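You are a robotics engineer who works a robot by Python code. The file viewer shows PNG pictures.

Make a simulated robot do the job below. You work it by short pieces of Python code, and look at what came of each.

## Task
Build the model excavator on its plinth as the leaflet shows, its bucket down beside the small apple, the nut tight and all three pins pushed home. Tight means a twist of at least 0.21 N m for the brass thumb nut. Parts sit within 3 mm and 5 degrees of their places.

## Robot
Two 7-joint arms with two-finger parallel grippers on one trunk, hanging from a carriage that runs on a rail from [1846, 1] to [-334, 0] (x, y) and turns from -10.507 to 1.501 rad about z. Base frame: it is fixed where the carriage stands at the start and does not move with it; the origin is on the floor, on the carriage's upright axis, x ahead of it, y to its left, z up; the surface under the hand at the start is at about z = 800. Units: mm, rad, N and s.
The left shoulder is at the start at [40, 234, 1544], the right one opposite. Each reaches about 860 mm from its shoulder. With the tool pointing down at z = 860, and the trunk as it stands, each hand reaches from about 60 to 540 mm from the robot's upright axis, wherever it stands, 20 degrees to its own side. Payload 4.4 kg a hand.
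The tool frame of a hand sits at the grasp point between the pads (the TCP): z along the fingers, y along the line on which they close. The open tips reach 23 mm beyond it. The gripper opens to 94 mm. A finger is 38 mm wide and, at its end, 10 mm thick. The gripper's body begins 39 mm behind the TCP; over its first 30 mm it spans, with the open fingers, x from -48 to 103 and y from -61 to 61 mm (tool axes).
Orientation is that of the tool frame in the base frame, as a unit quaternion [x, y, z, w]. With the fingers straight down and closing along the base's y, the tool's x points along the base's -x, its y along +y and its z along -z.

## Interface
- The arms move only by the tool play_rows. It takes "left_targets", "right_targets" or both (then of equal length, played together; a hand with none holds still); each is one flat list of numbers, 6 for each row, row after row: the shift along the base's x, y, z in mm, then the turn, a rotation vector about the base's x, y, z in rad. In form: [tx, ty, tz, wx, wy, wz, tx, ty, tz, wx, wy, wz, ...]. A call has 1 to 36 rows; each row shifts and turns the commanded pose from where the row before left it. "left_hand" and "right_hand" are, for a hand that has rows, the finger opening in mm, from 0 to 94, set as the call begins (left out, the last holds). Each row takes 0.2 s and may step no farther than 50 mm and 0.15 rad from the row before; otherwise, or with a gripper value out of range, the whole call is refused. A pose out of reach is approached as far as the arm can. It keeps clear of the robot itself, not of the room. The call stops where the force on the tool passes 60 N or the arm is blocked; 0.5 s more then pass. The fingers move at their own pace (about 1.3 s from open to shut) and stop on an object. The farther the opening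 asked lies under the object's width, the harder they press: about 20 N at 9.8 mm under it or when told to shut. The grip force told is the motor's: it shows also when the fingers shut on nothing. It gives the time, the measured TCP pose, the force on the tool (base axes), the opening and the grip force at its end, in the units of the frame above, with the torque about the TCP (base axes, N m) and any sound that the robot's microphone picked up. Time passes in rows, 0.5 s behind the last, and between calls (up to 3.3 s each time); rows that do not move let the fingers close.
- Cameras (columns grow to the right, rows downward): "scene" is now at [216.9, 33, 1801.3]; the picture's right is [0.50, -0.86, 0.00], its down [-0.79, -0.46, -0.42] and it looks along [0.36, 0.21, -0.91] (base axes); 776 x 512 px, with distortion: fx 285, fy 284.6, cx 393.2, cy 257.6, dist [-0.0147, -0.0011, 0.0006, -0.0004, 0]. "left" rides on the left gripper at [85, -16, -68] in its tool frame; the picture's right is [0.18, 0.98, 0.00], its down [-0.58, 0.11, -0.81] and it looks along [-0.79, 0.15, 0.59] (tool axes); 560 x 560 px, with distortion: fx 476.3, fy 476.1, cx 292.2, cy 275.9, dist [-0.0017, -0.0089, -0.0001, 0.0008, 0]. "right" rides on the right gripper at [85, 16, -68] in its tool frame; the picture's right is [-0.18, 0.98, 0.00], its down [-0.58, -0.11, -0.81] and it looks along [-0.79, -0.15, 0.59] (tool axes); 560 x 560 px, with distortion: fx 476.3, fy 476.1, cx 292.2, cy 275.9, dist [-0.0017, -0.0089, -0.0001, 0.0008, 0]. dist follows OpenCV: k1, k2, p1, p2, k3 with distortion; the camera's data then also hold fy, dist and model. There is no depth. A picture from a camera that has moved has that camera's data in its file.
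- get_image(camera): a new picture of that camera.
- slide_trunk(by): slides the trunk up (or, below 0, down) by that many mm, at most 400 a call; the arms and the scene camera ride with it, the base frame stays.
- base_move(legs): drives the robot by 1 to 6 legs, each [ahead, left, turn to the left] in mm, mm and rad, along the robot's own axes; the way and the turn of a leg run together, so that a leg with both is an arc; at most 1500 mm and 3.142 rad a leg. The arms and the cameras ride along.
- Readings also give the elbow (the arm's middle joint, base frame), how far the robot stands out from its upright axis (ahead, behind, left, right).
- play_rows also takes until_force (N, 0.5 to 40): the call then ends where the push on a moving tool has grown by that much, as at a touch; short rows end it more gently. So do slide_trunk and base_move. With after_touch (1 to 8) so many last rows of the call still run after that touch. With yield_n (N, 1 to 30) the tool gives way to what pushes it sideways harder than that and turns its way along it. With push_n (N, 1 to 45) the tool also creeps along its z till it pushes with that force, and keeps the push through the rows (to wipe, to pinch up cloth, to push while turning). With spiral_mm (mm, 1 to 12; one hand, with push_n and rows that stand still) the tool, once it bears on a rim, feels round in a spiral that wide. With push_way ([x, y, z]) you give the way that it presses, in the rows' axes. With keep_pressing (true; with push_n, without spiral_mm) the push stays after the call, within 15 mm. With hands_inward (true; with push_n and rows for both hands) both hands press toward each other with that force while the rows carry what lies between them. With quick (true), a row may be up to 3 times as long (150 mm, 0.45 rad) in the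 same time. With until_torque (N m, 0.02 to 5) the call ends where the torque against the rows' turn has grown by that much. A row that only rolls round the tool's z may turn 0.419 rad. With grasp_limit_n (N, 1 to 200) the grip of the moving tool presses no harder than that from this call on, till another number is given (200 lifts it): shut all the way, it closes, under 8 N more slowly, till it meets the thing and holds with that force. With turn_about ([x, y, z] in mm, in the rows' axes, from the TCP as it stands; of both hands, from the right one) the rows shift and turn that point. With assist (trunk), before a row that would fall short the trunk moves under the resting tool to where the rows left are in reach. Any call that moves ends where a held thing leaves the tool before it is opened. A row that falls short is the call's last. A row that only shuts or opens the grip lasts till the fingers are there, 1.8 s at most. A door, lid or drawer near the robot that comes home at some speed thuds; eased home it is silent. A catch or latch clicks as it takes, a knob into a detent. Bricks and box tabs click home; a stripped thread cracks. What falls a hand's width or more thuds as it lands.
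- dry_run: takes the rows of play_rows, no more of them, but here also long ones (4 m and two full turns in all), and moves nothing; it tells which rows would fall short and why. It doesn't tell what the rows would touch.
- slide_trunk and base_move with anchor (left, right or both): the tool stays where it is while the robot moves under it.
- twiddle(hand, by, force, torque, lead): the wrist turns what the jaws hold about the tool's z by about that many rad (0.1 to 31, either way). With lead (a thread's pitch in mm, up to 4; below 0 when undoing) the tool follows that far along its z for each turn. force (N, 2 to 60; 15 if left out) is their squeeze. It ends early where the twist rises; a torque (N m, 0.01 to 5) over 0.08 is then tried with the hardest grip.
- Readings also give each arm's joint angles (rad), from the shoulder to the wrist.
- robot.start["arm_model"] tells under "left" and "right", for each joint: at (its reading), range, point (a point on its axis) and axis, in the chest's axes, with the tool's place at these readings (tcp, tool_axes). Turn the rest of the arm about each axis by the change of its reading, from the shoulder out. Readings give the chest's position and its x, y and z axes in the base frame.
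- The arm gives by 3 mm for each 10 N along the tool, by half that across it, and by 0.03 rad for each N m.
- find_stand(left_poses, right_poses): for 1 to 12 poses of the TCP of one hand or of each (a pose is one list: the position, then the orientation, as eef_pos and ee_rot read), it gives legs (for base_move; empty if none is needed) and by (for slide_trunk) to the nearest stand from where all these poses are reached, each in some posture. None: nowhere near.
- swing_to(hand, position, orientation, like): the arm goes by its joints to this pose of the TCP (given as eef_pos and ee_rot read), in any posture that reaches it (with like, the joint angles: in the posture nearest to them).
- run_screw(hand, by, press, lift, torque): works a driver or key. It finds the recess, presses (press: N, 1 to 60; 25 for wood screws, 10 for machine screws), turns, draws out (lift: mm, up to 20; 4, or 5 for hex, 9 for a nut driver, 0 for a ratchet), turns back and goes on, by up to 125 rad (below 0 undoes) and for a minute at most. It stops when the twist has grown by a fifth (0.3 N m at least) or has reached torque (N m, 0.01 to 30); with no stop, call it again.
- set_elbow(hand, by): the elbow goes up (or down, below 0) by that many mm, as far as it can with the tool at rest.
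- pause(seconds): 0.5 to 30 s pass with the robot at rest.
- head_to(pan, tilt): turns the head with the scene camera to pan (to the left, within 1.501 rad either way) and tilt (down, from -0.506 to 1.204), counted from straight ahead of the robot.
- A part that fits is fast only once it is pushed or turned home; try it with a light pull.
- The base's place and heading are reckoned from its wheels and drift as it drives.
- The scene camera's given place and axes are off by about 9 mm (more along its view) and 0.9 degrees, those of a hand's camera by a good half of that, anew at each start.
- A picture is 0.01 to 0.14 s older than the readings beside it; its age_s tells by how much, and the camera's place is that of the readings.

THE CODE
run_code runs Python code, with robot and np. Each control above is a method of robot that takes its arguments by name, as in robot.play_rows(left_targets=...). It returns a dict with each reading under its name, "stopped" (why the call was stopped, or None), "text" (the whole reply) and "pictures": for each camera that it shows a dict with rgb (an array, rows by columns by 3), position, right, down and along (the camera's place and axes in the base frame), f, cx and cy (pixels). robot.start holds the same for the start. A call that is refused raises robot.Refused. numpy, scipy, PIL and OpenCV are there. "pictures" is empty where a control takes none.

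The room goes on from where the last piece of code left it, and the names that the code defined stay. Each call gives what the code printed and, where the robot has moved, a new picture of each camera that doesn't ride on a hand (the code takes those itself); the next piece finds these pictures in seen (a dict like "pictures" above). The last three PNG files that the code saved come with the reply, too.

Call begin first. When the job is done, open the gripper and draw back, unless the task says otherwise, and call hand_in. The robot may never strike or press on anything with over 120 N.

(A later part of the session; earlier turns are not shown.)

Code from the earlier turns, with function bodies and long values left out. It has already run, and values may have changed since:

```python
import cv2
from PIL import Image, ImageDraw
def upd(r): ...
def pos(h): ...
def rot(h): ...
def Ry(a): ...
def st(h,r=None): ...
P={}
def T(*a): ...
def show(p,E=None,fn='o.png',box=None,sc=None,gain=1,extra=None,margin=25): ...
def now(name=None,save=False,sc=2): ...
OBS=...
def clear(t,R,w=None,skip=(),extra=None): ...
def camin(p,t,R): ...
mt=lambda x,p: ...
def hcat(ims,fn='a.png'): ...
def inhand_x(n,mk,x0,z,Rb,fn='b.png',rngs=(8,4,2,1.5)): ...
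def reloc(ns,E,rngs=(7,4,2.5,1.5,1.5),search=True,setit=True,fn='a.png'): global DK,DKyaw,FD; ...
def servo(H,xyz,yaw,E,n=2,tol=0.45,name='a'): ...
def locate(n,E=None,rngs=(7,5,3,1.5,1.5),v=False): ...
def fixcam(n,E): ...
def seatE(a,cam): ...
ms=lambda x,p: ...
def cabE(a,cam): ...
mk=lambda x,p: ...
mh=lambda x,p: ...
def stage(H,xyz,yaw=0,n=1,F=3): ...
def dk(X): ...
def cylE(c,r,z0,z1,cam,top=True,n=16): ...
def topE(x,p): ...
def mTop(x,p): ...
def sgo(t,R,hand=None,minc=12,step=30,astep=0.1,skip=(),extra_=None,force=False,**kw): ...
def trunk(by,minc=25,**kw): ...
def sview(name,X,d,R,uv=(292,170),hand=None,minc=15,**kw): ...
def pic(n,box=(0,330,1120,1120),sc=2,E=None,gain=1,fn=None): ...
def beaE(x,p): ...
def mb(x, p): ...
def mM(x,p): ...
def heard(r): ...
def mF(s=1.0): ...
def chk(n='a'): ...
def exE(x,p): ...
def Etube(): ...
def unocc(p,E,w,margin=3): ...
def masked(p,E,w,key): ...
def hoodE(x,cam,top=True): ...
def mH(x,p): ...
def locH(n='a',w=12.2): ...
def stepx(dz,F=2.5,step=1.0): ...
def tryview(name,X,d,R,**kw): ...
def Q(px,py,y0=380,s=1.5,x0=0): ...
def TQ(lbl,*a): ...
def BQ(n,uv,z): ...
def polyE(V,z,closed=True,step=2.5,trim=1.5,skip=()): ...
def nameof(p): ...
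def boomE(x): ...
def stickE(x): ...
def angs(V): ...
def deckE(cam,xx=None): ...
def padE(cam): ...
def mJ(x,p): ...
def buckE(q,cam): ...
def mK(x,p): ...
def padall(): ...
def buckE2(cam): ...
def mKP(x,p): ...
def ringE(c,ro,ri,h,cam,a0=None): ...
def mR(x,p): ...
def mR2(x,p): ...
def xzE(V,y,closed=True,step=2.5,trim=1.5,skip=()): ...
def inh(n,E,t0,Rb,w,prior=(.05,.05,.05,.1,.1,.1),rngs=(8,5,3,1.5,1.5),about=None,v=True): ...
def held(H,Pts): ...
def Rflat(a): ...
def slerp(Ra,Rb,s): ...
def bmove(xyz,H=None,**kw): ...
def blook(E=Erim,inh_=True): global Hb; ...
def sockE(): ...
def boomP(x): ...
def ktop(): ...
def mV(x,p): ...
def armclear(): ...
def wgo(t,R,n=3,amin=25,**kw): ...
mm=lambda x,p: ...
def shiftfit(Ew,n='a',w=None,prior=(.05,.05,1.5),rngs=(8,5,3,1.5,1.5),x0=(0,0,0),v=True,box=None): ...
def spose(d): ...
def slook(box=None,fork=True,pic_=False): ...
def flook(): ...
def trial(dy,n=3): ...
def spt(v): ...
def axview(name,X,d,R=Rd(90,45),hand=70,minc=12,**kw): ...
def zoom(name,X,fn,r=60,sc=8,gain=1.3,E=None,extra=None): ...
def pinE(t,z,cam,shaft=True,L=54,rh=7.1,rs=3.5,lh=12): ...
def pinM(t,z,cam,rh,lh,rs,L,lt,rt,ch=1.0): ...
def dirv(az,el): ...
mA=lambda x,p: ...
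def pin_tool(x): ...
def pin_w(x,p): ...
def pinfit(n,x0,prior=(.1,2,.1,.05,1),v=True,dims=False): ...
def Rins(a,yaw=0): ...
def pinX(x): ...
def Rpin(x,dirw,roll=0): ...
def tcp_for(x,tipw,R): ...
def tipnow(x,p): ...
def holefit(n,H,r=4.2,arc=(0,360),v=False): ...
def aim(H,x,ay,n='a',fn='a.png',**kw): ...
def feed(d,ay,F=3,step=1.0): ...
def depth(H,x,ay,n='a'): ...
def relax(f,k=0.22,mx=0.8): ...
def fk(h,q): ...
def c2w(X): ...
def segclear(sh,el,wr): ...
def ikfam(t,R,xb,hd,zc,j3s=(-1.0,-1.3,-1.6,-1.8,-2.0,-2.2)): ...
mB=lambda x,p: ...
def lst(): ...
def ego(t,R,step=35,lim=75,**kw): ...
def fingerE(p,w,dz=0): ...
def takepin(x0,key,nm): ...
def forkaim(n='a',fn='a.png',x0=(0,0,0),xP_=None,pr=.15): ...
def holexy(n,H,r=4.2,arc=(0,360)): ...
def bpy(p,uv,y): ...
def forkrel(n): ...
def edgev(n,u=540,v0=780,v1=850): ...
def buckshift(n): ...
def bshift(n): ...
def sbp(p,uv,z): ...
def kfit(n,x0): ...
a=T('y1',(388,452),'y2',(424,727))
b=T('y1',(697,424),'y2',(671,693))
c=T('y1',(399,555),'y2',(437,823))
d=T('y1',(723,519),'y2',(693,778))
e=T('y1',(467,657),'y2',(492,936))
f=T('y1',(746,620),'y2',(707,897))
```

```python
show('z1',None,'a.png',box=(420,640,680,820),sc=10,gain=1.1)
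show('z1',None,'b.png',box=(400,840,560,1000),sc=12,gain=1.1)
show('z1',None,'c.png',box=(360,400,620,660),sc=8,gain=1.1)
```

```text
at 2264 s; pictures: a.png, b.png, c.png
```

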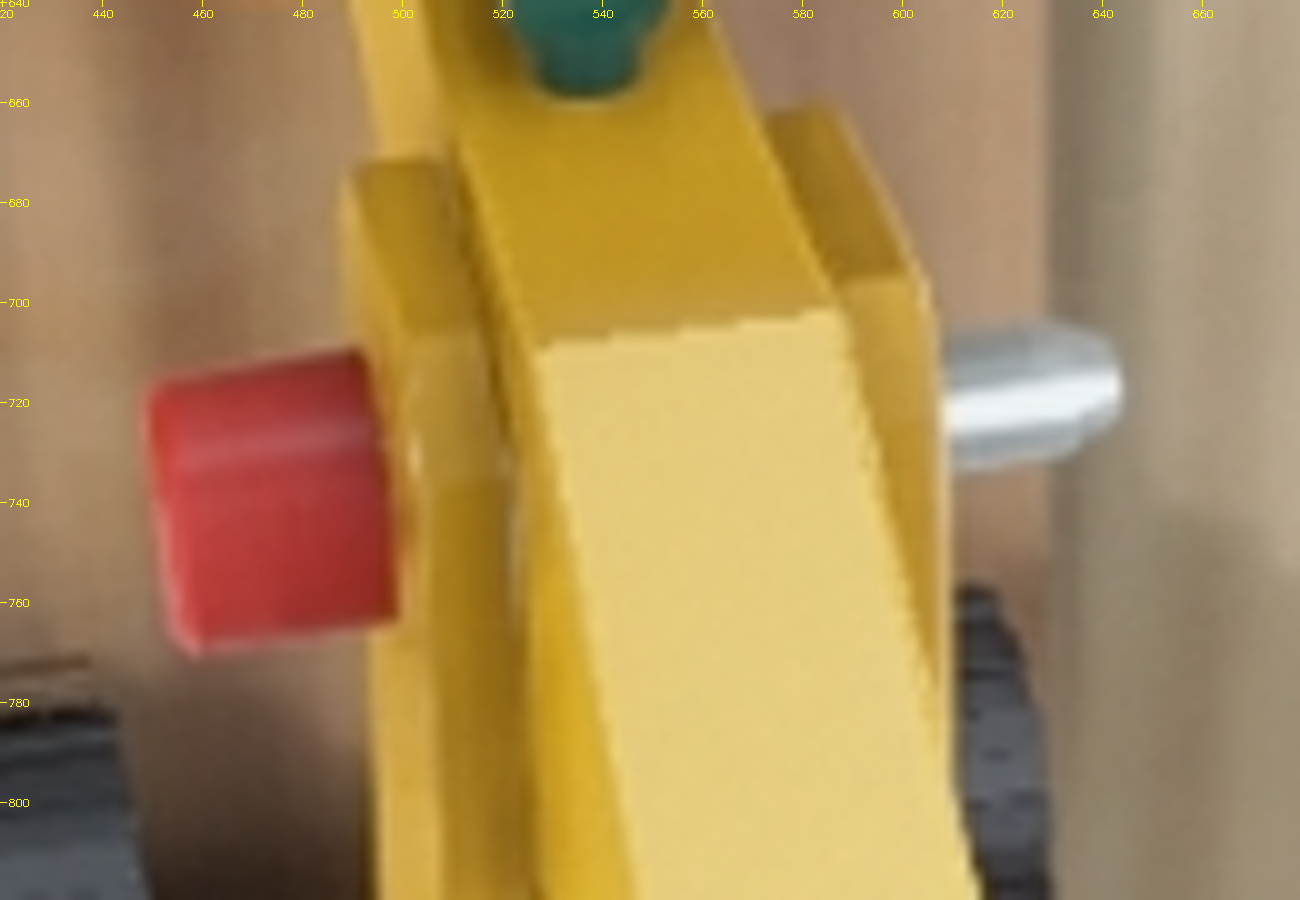

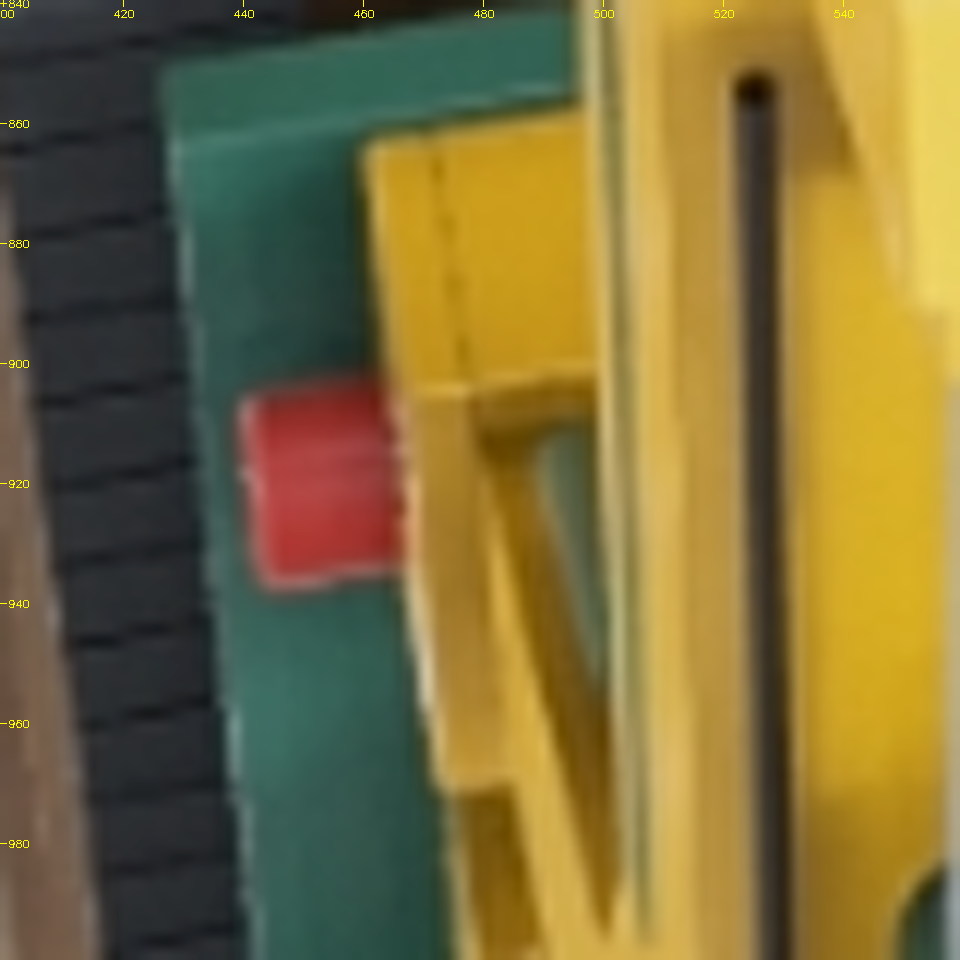

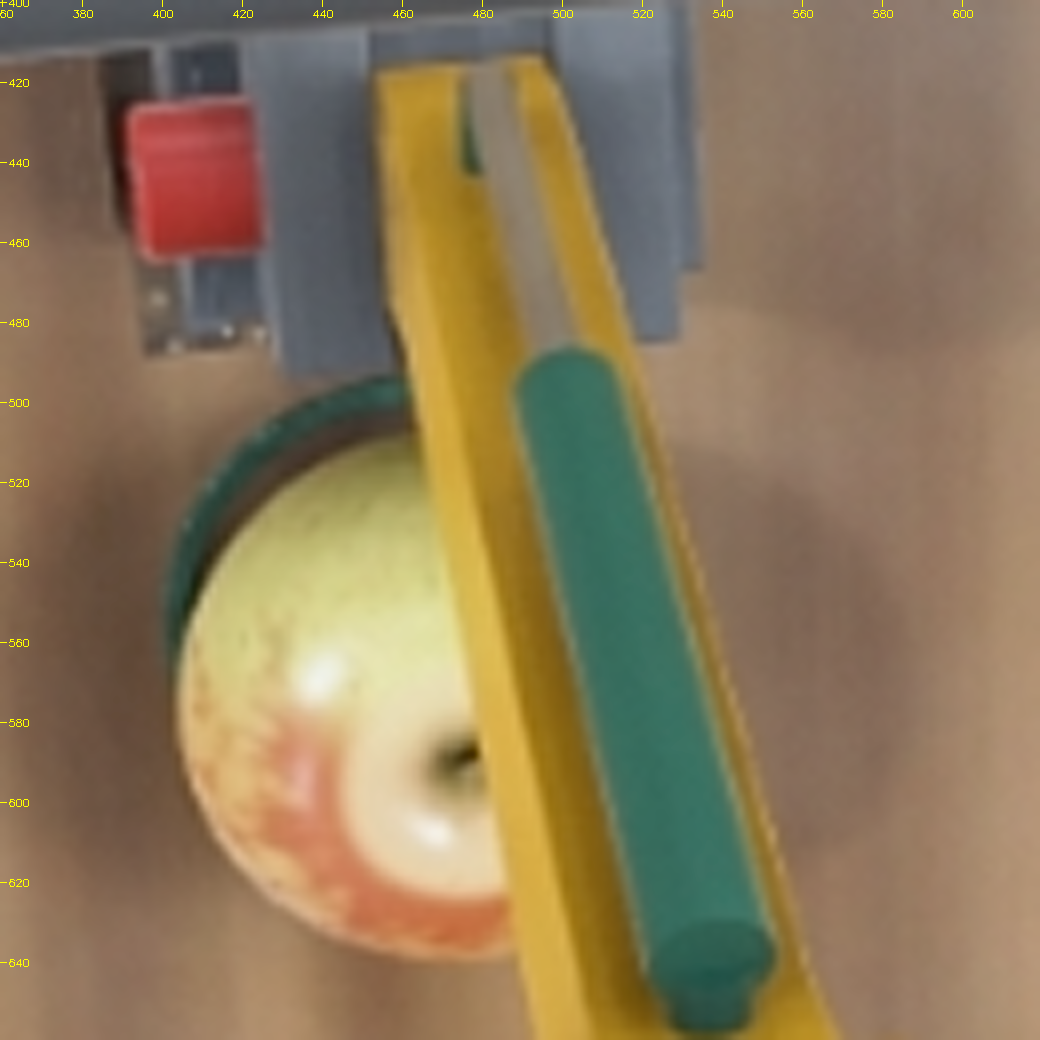

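```python
wgo([400,-250,1130],Rins(8,-70),n=3,until_force=6); st('right')
wgo([470,-270,1100],Rins(2,-35),n=3,until_force=6); st('right')
mF(0.5); now('z2'); pic('z2',box=(0,300,1120,1120),gain=1.1)
```

```text
at [ 399.6 -249.4 1131. ] arm ((247.4, 'stickU'), [-16.0, -496.0, 1178.0])
right t 2272.5 pos [ 399.6 -249.4 1131. ] yaw -160.2 z [ 0.931  0.334 -0.143] F [0.0, 0.2, -0.9] T [-0.01, -0.01, -0.03] w 80.6 gf 0.1 stop None
    j [-0.304, 0.798, -0.335, 2.236, 2.587, 0.372, 1.155] elb [-16.5, -496.4, 1177.9] out [466.0, 94.0, 303.0, 578.0] base [-7.7, 1.1, 0.01] chest z 1440.6
  at [ 470.5 -270.8 1099.4] arm ((278.5, 'pin2'), [70.0, -500.0, 1173.0])
right t 2277.3 pos [ 470.5 -270.8 1099.4] yaw -125.0 z [ 0.573  0.819 -0.036] F [0.3, -0.3, 0.1] T [0.04, 0.01, 0.02] w 80.6 gf 0.0 stop None
    j [0.016, 0.801, -0.356, 1.705, 2.47, -0.607, 1.372] elb [70.3, -499.9, 1173.4] out [530.0, 94.0, 303.0, 578.0] base [-7.7, 1.1, 0.01] chest z 1440.9
mean F [-0.5, 0.2, 0.5] [-0.04, 0.0, 0.01]
at 2278 s; pictures: scene, z2.png
```

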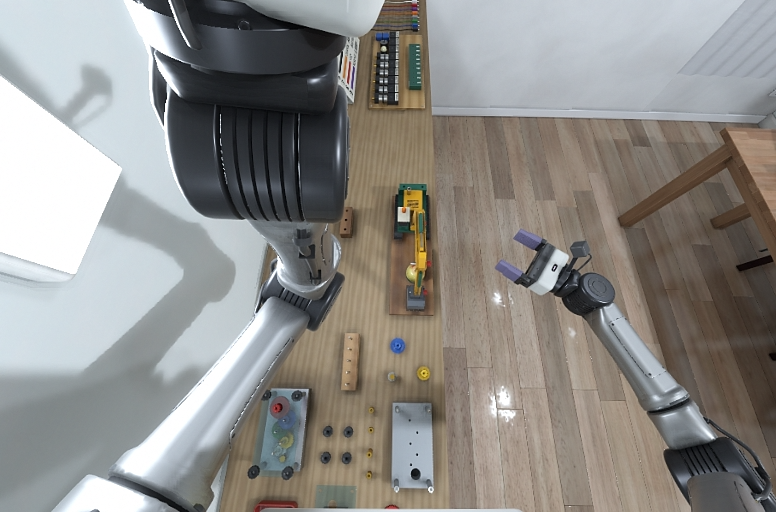

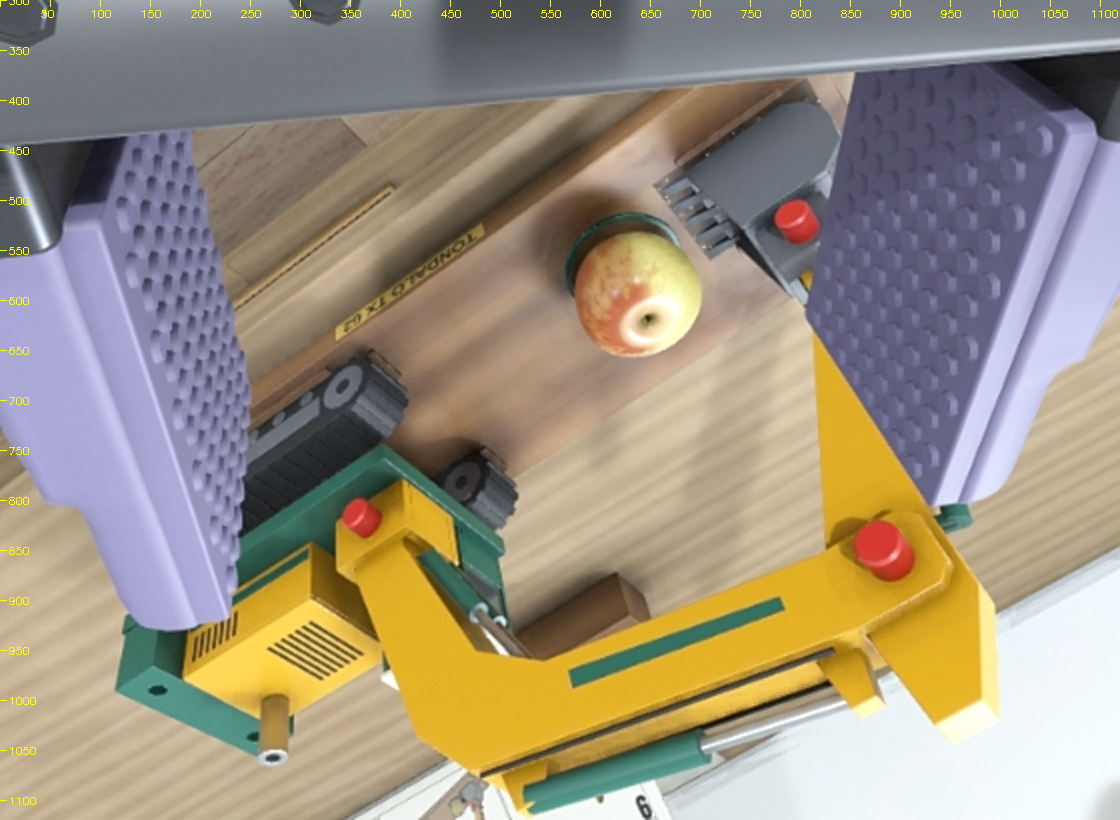

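```python
print(list(P.keys()))
import os
print(sorted(f for f in os.listdir('.') if f.endswith('.png'))[:300])
```

```text
['leaf0', 'p2', 'p3', 'p4', 'p8', 'p7', 'p6', 'p5', 'p9', 'p10', 'p11', 'p12', 's5', 'c0', 'c1', 'c10', 'c11', 'c2', 'c9', 'c3', 'c4', 'c8', 'c5', 'c6', 'c7', 'c12', 'c13', 'c14', 'c15', 'c16', 'c17', 'c18', 'c19', 'c20', 'c21', 'c22', 'c23', 'c24', 'c25', 't1', 't2', 't3', 's6', 's7', 's8', 'a', 'gA', 'gB', 'u1', 'u2', 'u3', 'ring_pre', 'ring_g', 'ring', 'd1', 'd2', 'd4', 'deck_pre', 'deck_g', 'deck', 'e1', 'e2', 'n1', 'n2', 'nut_pre', 'nut_g', 'nut', 'm1', 'm2', 'w1', 'w2', 'w3', 'cw_pre', 'cw_g', 'cw', 'b0', 'b1', 'b2', 'bat_pre', 'bat_g', 'bat', 'f1', 'f2', 'f3', 'f4', 'b4', 'seat_pre', 'seat_g', 'seat', 'cab_pre', 'cab_g', 'cab', 'h1', 'h2', 'hood_pre', 'hood_g', 'hood', 'm3', 'm4', 'be1', 'be2', 'bea_pre', 'bea_g', 'bea', 'm5', 'ex1', 'ex2', 'exh_pre', 'exh_g', 'exh', 'exh2', 'm6', 'g1', 'g2', 'g3', 'k1', 'k2', 's1', 's2', 'o1', 'o3', 'o2', 'o4', 'g4', 'g6', 'buck_pre', 'buck_g', 'buck', 'kd', 'k4', 'k5', 'ap1', 'ap2', 'app_pre', 'app_g', 'app', 'ap3', 'ap4', 'bm1_pre', 'bm1_g', 'bm1', 'bm1d', 'o5', 'o6', 'bm2_pre', 'bm2_g', 'bm2', 'bs', 'bs2', 'bs3', 'v1', 'v2', 'v3', 'v4', 'v5', 's3', 's4', 'st1_pre', 'st1_g', 'st1', 'p1', 'q1', 'q2', 'q3', 'q4', 'g5', 'g7', 'g8', 'g9', 'g10', 'g11', 'g12', 'g13', 'g14', 'q5', 'q6', 'q7', 'q8', 'q9', 't0', 't4', 't5', 't6', 't7', 'u0', 'u4', 'u5', 'g15', 'w0', 'w4', 'w5', 'w6', 'w7', 'x0', 'x1', 'x2', 'x3', 'x4', 'y0', 'y1', 'y2', 'z1', 'z2']
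['a.png', 'ap1.png', 'ap2.png', 'ap3.png', 'ap4.png', 'app_g.png', 'b.png', 'b0.png', 'b1.png', 'b2.png', 'be1.png', 'bea.png', 'bea_g.png', 'bm1.png', 'bm1_g.png', 'bm1_pre.png', 'bm2.png', 'bs3.png', 'buck.png', 'c.png', 'd1.png', 'd2.png', 'd4.png', 'e1.png', 'ex1.png', 'ex2.png', 'exh.png', 'exh2.png', 'f1.png', 'f3.png', 'f4.png', 'g1.png', 'g10.png', 'g11.png', 'g12.png', 'g13.png', 'g2.png', 'g3.png', 'g4.png', 'g5.png', 'g6.png', 'g7.png', 'g9.png', 'h1.png', 'h2.png', 'k1.png', 'k2.png', 'k4.png', 'k5.png', 'leaf0.png', 'left.png', 'm.png', 'm1.png', 'm2.png', 'm3.png', 'm4.png', 'm5.png', 'm6.png', 'o.png', 'o1.png', 'o2.png', 'o3.png', 'o4.png', 'o6.png', 'p1.png', 'p10.png', 'p11.png', 'p12.png', 'p2.png', 'p3.png', 'p4.png', 'p5.png', 'p6.png', 'p7.png', 'p8.png', 'p9.png', 'q3.png', 'q4.png', 'q5.png', 'q6.png', 'q8.png', 'q9.png', 'right.png', 's1.png', 's2.png', 's3.png', 's4.png', 's5.png', 'scene.png', 'st1.png', 't1.png', 't2.png', 't3.png', 'v1.png', 'v2.png', 'v3.png', 'v4.png', 'v5.png', 'w1.png', 'w2.png', 'w3.png', 'x0.png', 'x3.png', 'x4.png', 'y0.png', 'y1.png', 'y2.png', 'z.png', 'z1.png', 'z2.png']
at 2278 s; pictures: none, as the robot has not moved
```

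View /p12.png

```text
The path /p12.png does not exist. Please provide a valid path.
```

```python
print(os.getcwd())
def sheet(ns,fn):
    ims=[cv2.resize(np.ascontiguousarray(P[n]['rgb']),None,fx=1.45,fy=1.45,interpolation=cv2.INTER_CUBIC) for n in ns]
    Image.fromarray(np.hstack(ims)).save(fn)
sheet(['leaf0','p9'],'a.png'); sheet(['p10','p11'],'b.png'); sheet(['p12','p8'],'c.png')
```

```text
/workdir/runs/start0
at 2278 s; pictures: a.png, b.png, c.png
```

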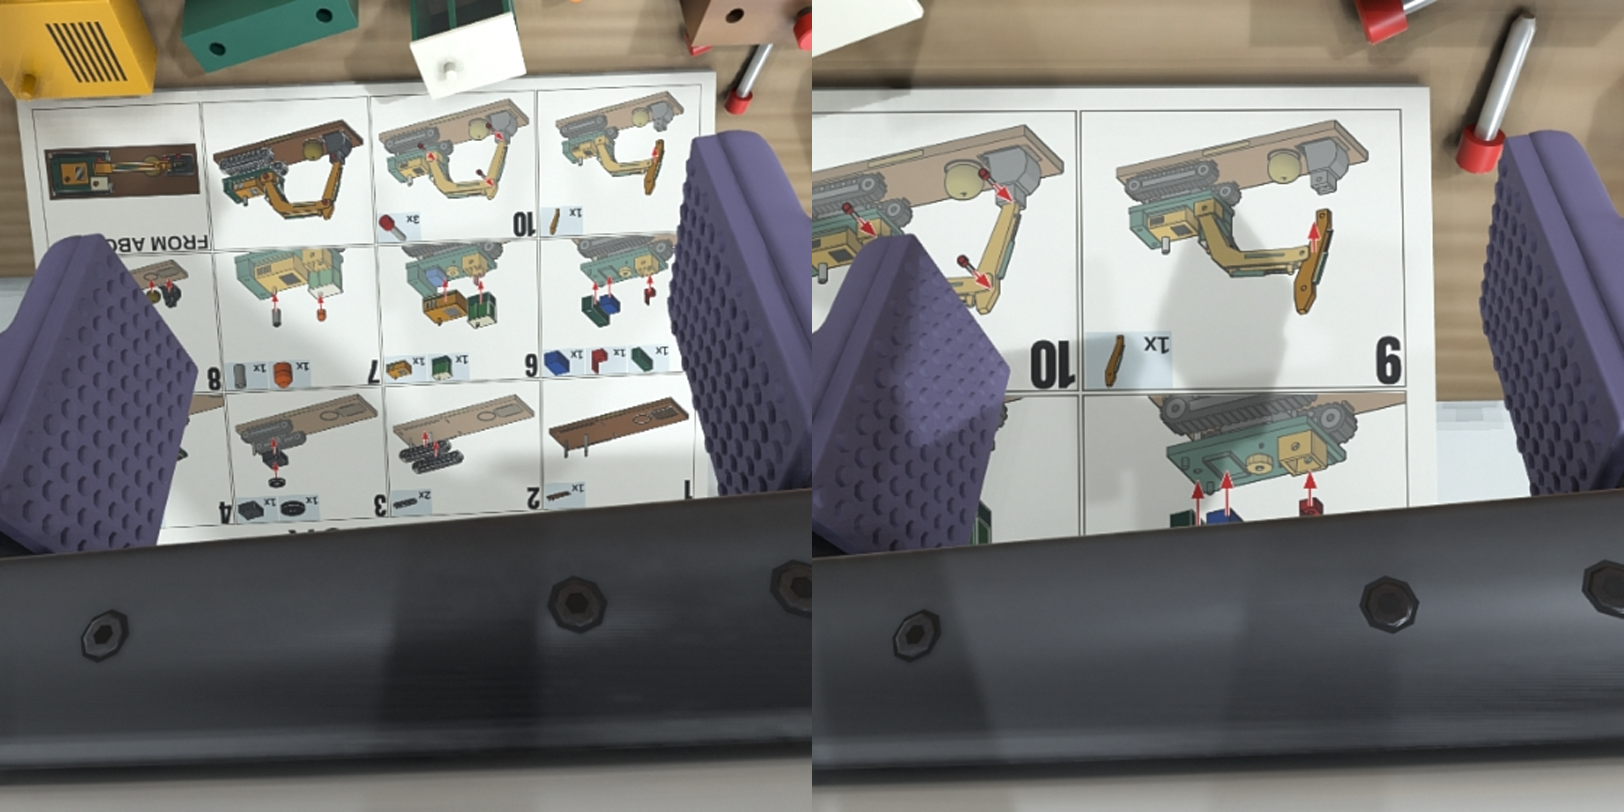

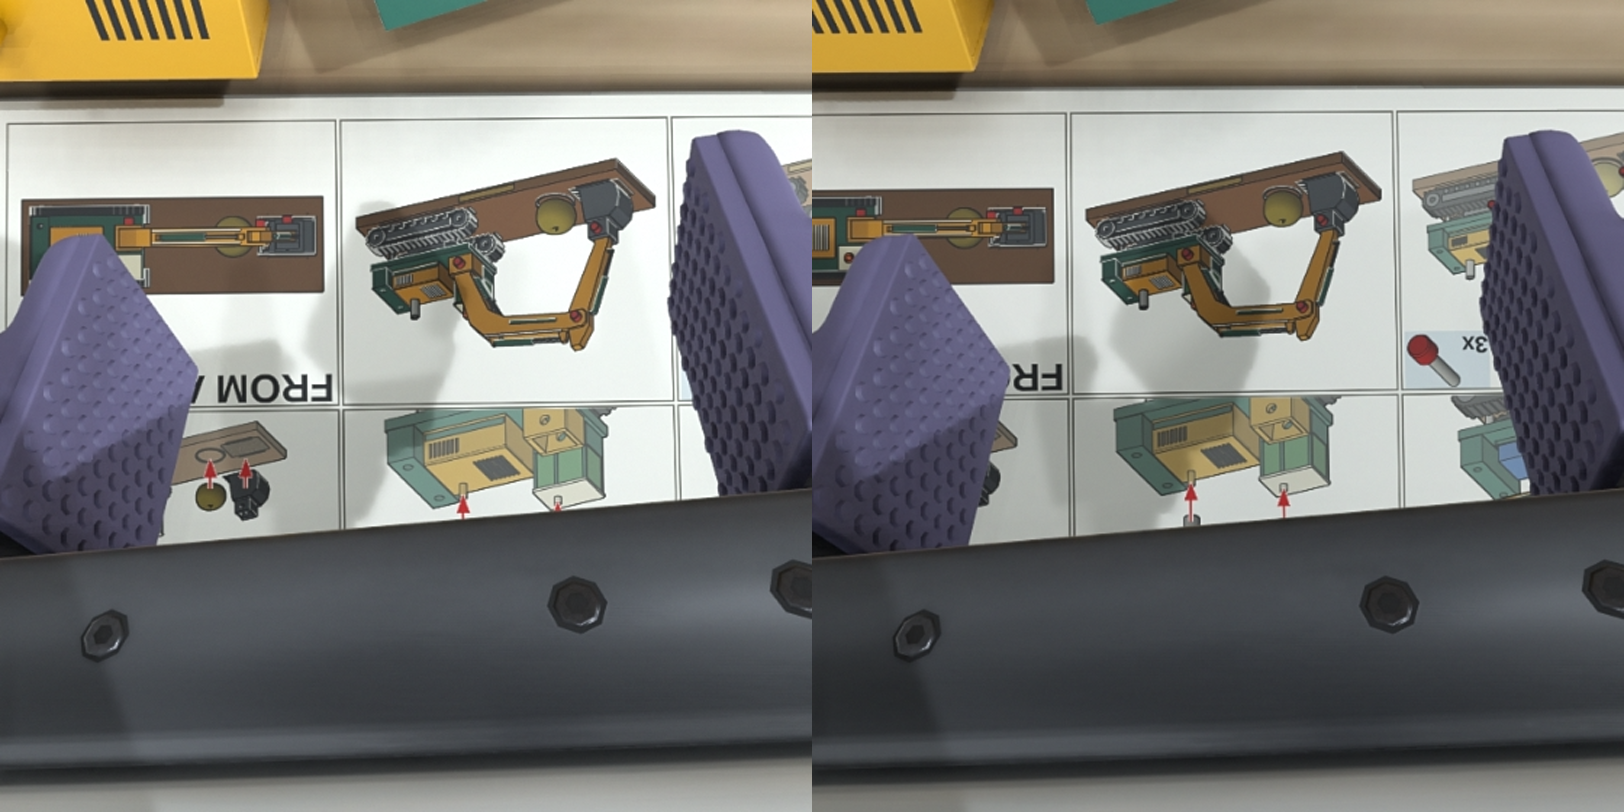

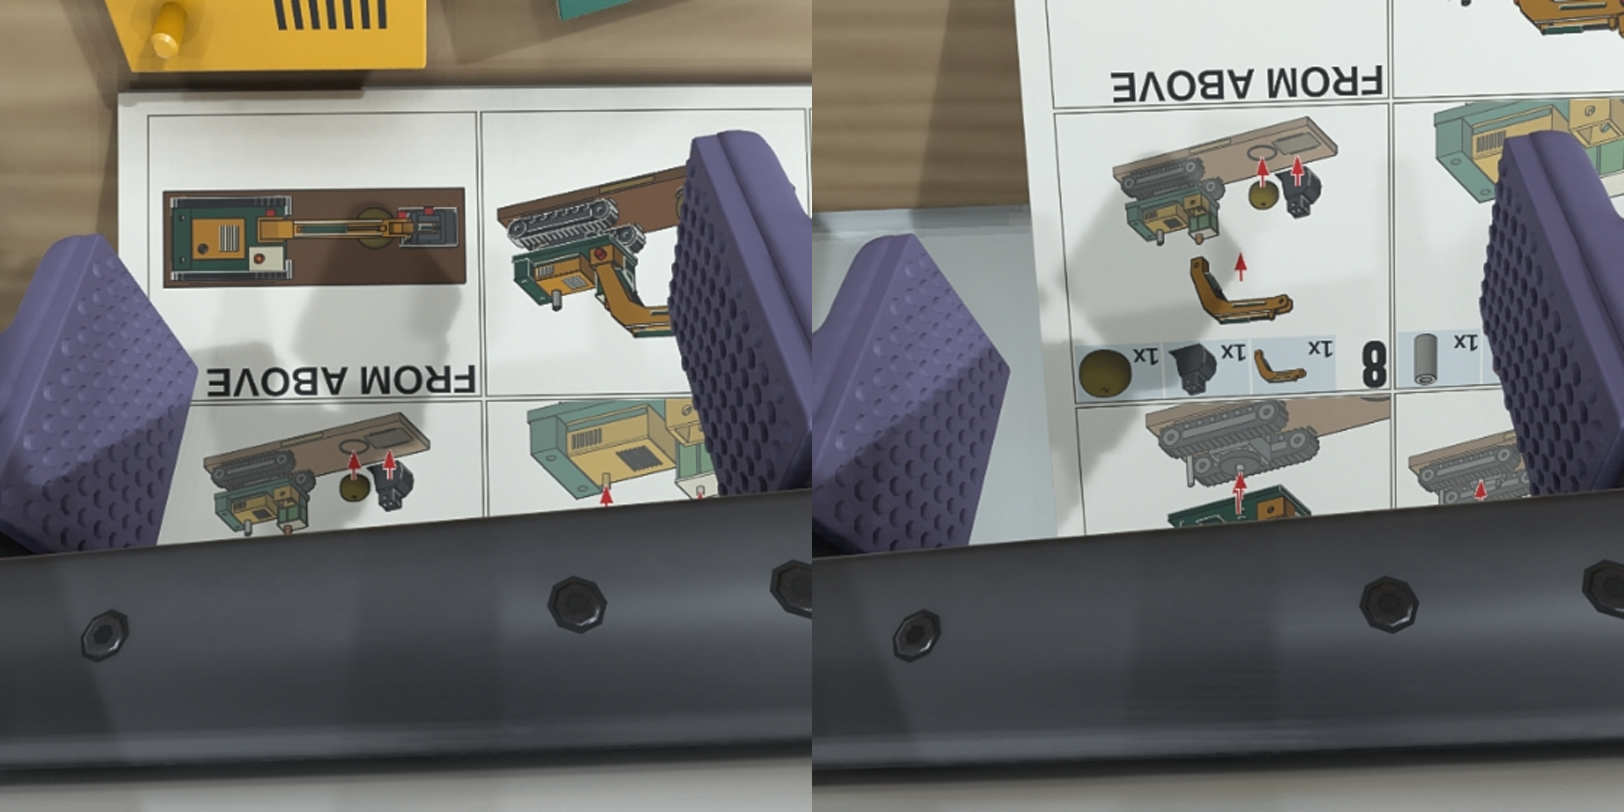

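```python
wgo([600,-250,1060],Rins(4,-45),n=2,until_force=6); st('right')
mF(0.5); now('z3'); pic('z3',box=(0,300,1120,1120),gain=1.1)
wgo([600,-230,1180],Rins(8,-60),n=2,until_force=6)
wgo([600,-40,1190],Rins(20,-90.4),n=3,until_force=6); st('right')
mF(0.5); now('z4'); pic('z4',box=(0,300,1120,1120),gain=1.1)
```

```text
at [ 600.7 -247.4 1061.8] arm ((220.5, 'pin2'), [173.0, -421.0, 1150.0])
right t 2284.8 pos [ 600.7 -247.4 1061.8] yaw -135.4 z [ 0.71   0.7   -0.073] F [0.4, -0.7, -0.2] T [0.01, 0.01, -0.02] w 80.6 gf 0.0 stop None
    j [0.346, 0.567, -0.482, 1.3, 2.34, -0.532, 1.396] elb [172.6, -421.0, 1149.7] out [658.0, 94.0, 303.0, 502.0] base [-7.7, 1.1, 0.01] chest z 1440.9
mean F [0.6, -0.2, -0.2] [0.01, -0.02, 0.04]
  at [ 601.7 -229.7 1180. ] arm ((213.2, 'boomU'), [220.0, -517.0, 1274.0])
Traceback (most recent call last):
  File "code330", line 4, in <module>
    wgo([600,-40,1190],Rins(20,-90.4),n=3,until_force=6); st('right')
    ~~~^^^^^^^^^^^^^^^^^^^^^^^^^^^^^^^^^^^^^^^^^^^^^^^^^
  File "code202", line 17, in wgo
    sgo(t0+(t-t0)*i/n,slerp(Ra,R,i/n),**kw); a=armclear()
    ~~~^^^^^^^^^^^^^^^^^^^^^^^^^^^^^^^^^^^^
RuntimeError: right hand would fall short: row 2 (row 2: joint 5 at its end (1 is at the shoulder); short by 27.0 mm and 0.07 rad; another posture of the arm reaches the last pose; with assist the robot looks for a place from which the rows are in reach)
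at 2295 s; pictures: scene, z3.png
```

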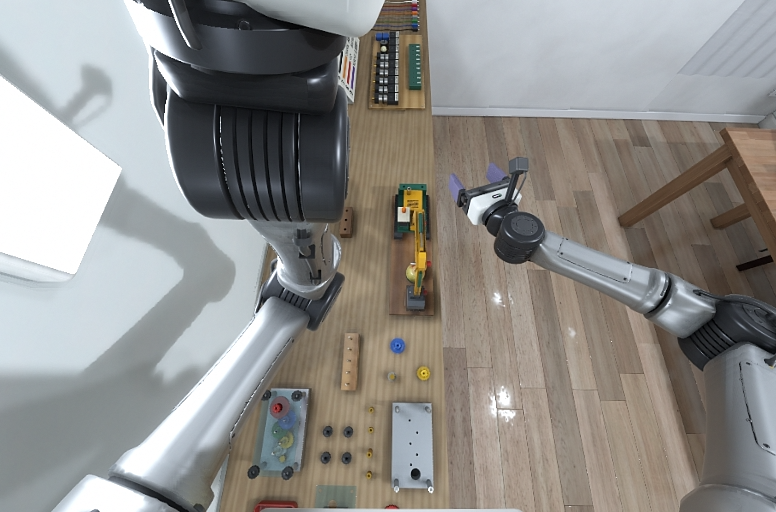

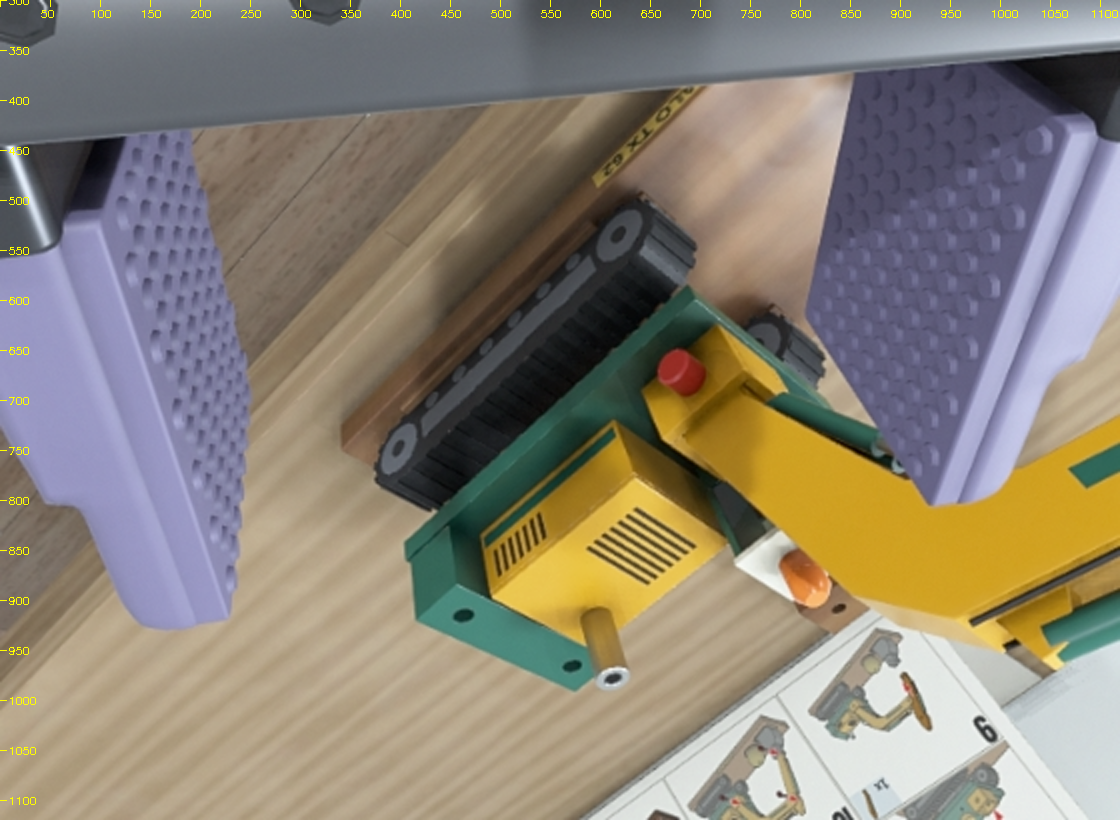

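```python
st('right'); mF(0.5); now('z4'); pic('z4',box=(0,300,1120,1120),gain=1.1)
zoom('z4',(668,-25,930),'a.png',r=110,sc=9,gain=1.2)
zoom('z3',(668,-25,930),'b.png',r=110,sc=9,gain=1.2)
```

```text
right t 2294.6 pos [ 599.8 -167.5 1183.9] yaw -160.3 z [ 0.919  0.333 -0.213] F [-0.5, -0.4, -0.5] T [0.01, 0.01, -0.01] w 80.6 gf 0.1 stop None
    j [0.944, 0.819, -1.389, 1.85, 2.806, 0.686, 1.566] elb [266.7, -485.1, 1281.5] out [648.0, 94.0, 303.0, 561.0] base [-7.7, 1.1, 0.01] chest z 1440.9
mean F [-0.5, 0.4, 0.6] [-0.02, 0.0, -0.01]
at 2296 s; pictures: scene, z4.png, a.png, b.png
```

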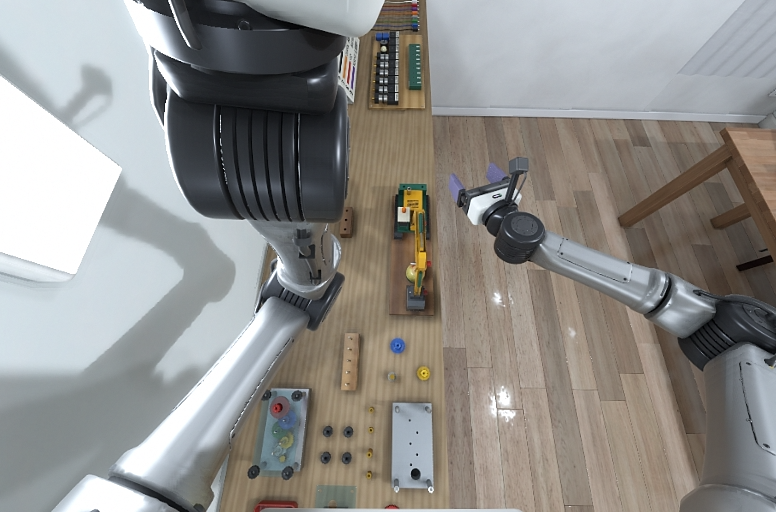

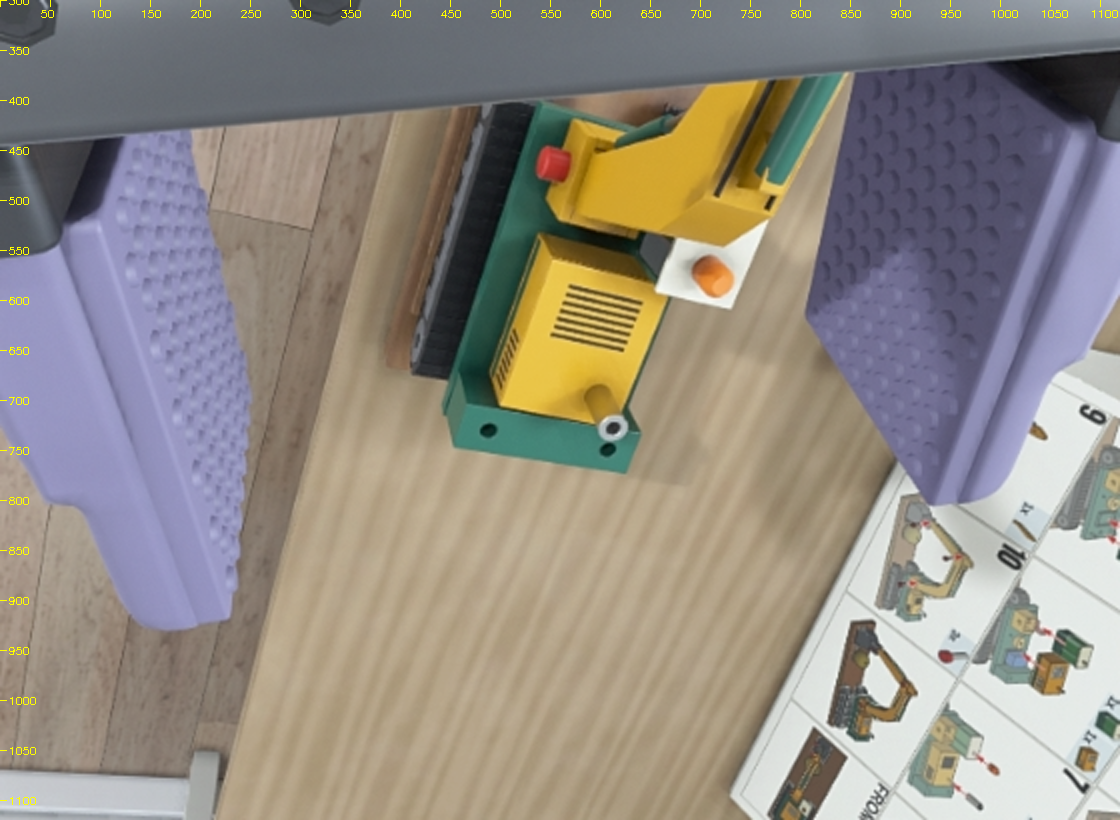

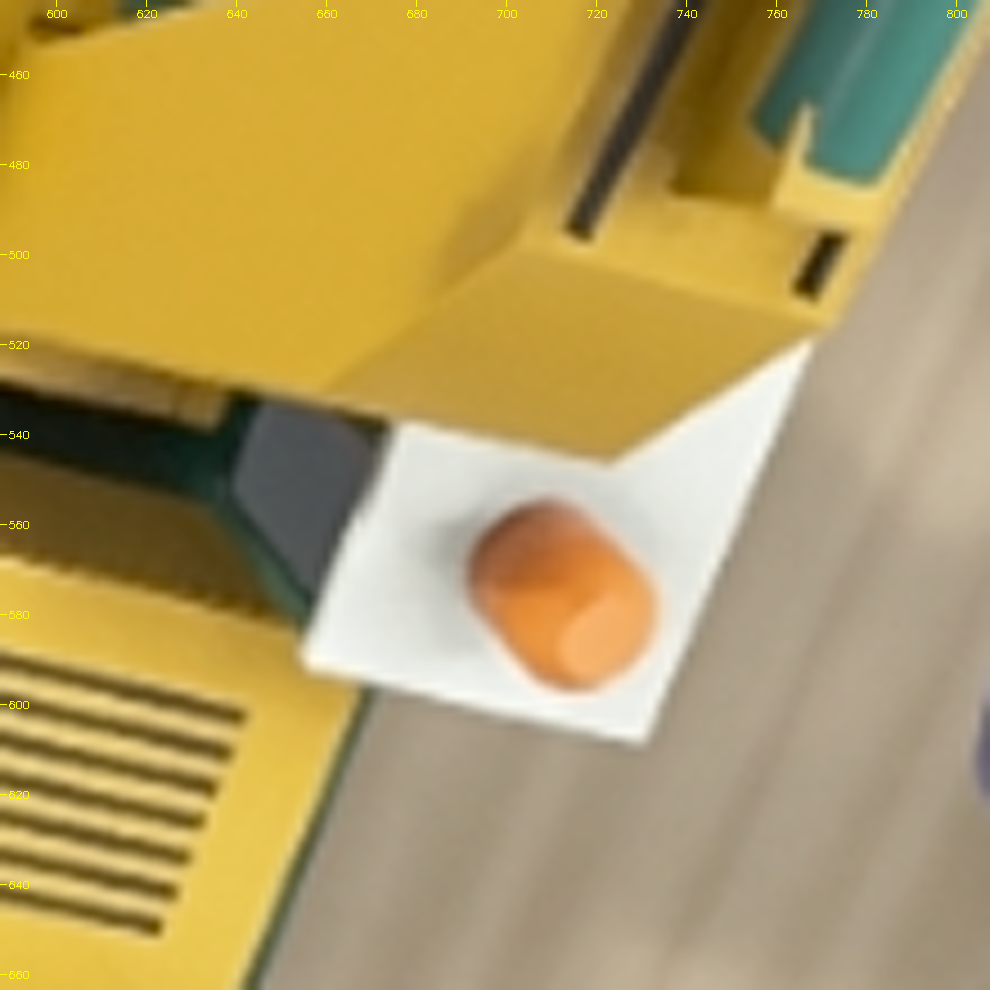

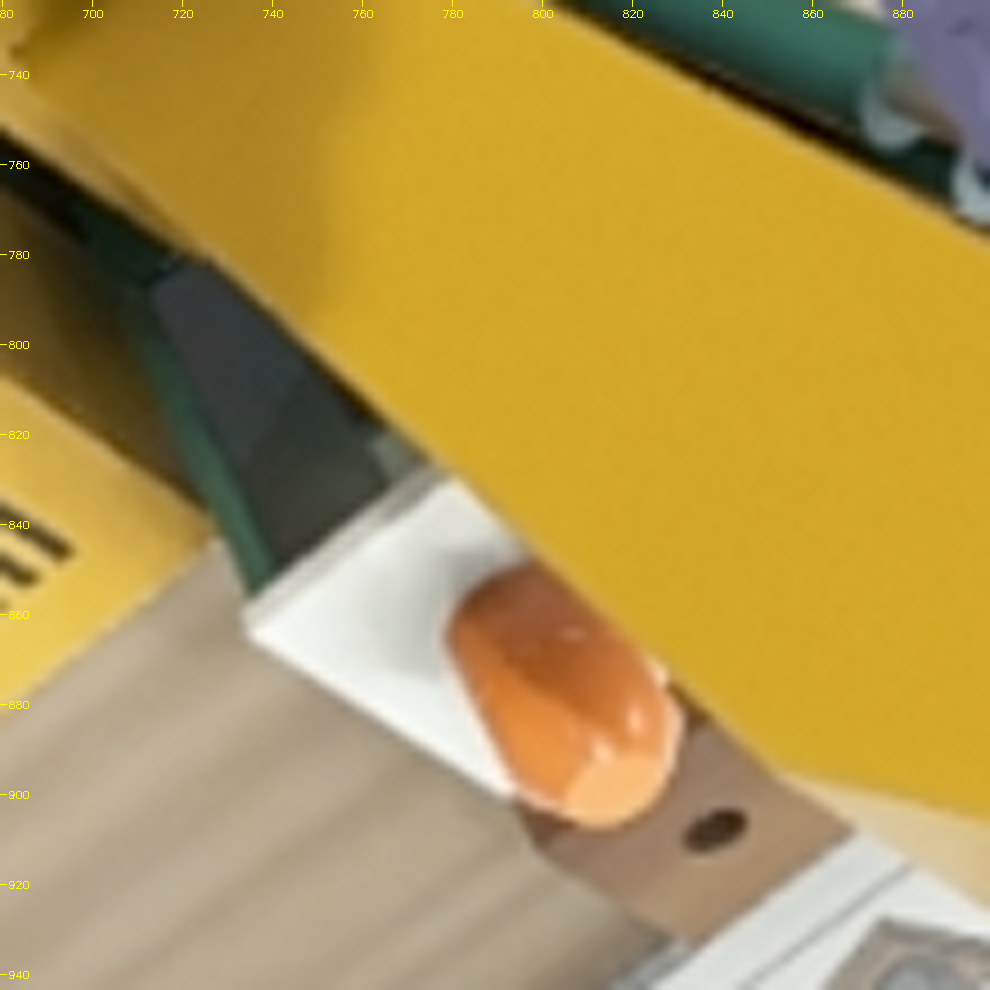

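```python
T('z3',(734,864),'z4',(655,592))
T('z3',(813,899),'z4',(720,585))
T('z3',(612,977),'z4',(613,727))
a=T('z3',(463,915),'z4',(488,730)); b=T('z3',(572,965),'z4',(608,750)); print('cw holes yaw',np.degrees(np.arctan2(-(b-a)[0],(b-a)[1])))
a=T('z3',(634,774),'z2',(312,898)); b=T('z3',(494,894),'z2',(186,977)); print('hood yaw',np.degrees(np.arctan2((b-a)[1],(b-a)[0])))
wgo([560,-260,1150],Rins(10,-65),n=2,until_force=6)
wgo([420,-290,1130],Rins(10,-70),n=2,until_force=6)
r=upd(robot.play_rows(right_targets=[0]*18,right_hand=90,grasp_limit_n=200)); st('right'); st('left')
```

```text
[685.461 -42.179 938.921] [0.0, 0.0]
[670.952 -25.143 956.645] [1.0, 0.8]
[749.669 -39.859 942.264] [0.4, 0.3]
[777.766 -84.235 913.445] [0.1, 0.1]
[778.59  -23.624 912.798] [0.0, 0.0]
cw holes yaw -0.778272571866806
[691.205 -76.78  909.955] [1.0, 0.8]
[766.834 -76.997 908.717] [0.5, 0.4]
hood yaw -0.16411963536214672
  at [ 562.  -261.7 1150. ] arm ((221.3, 'boomU'), [185.0, -537.0, 1280.0])
  at [ 420.2 -291.  1128.8] arm ((270.4, 'stickU'), [103.0, -577.0, 1310.0])
right t 2308.8 pos [ 420.2 -291.  1128.7] yaw -160.1 z [ 0.926  0.334 -0.178] F [-0.3, -1.5, 0.0] T [-0.01, -0.01, 0.0] w 89.2 gf 0.1 stop None
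    j [0.377, 1.255, -1.206, 2.173, 2.145, 0.7, 2.012] elb [103.1, -577.2, 1310.2] out [467.0, 94.0, 303.0, 656.0] base [-7.7, 1.1, 0.01] chest z 1441.1
left t 2308.8 pos [ 359.9   37.1 1724.1] yaw -7.7 z [ 0.188 -0.174  0.967] F [-0.1, -0.7, 0.2] T [0.01, 0.0, -0.05] w 94.2 gf 0.2 stop None
    j [0.944, -0.223, -0.44, 2.224, -0.483, -0.305, 0.206] elb [340.7, 142.7, 1250.5] out [467.0, 94.0, 303.0, 656.0] base [-7.7, 1.1, 0.01] chest z 1441.1
at 2309 s; pictures: scene
```

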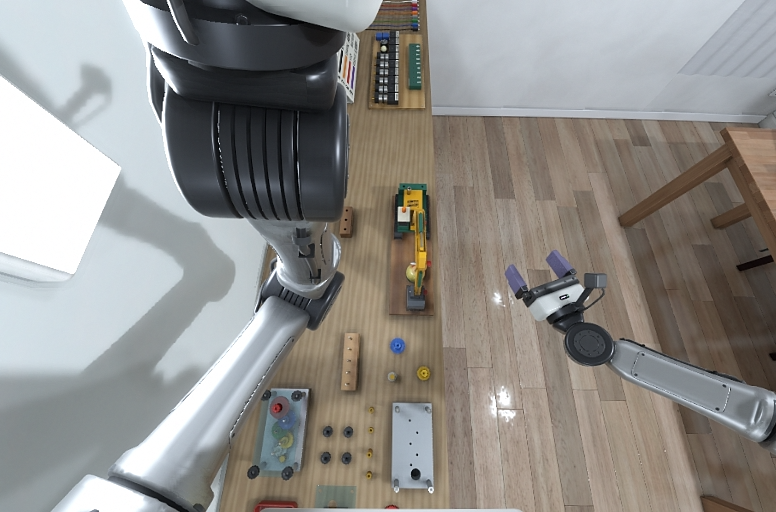

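Request:
hand_in()

```text
Handed in.
```

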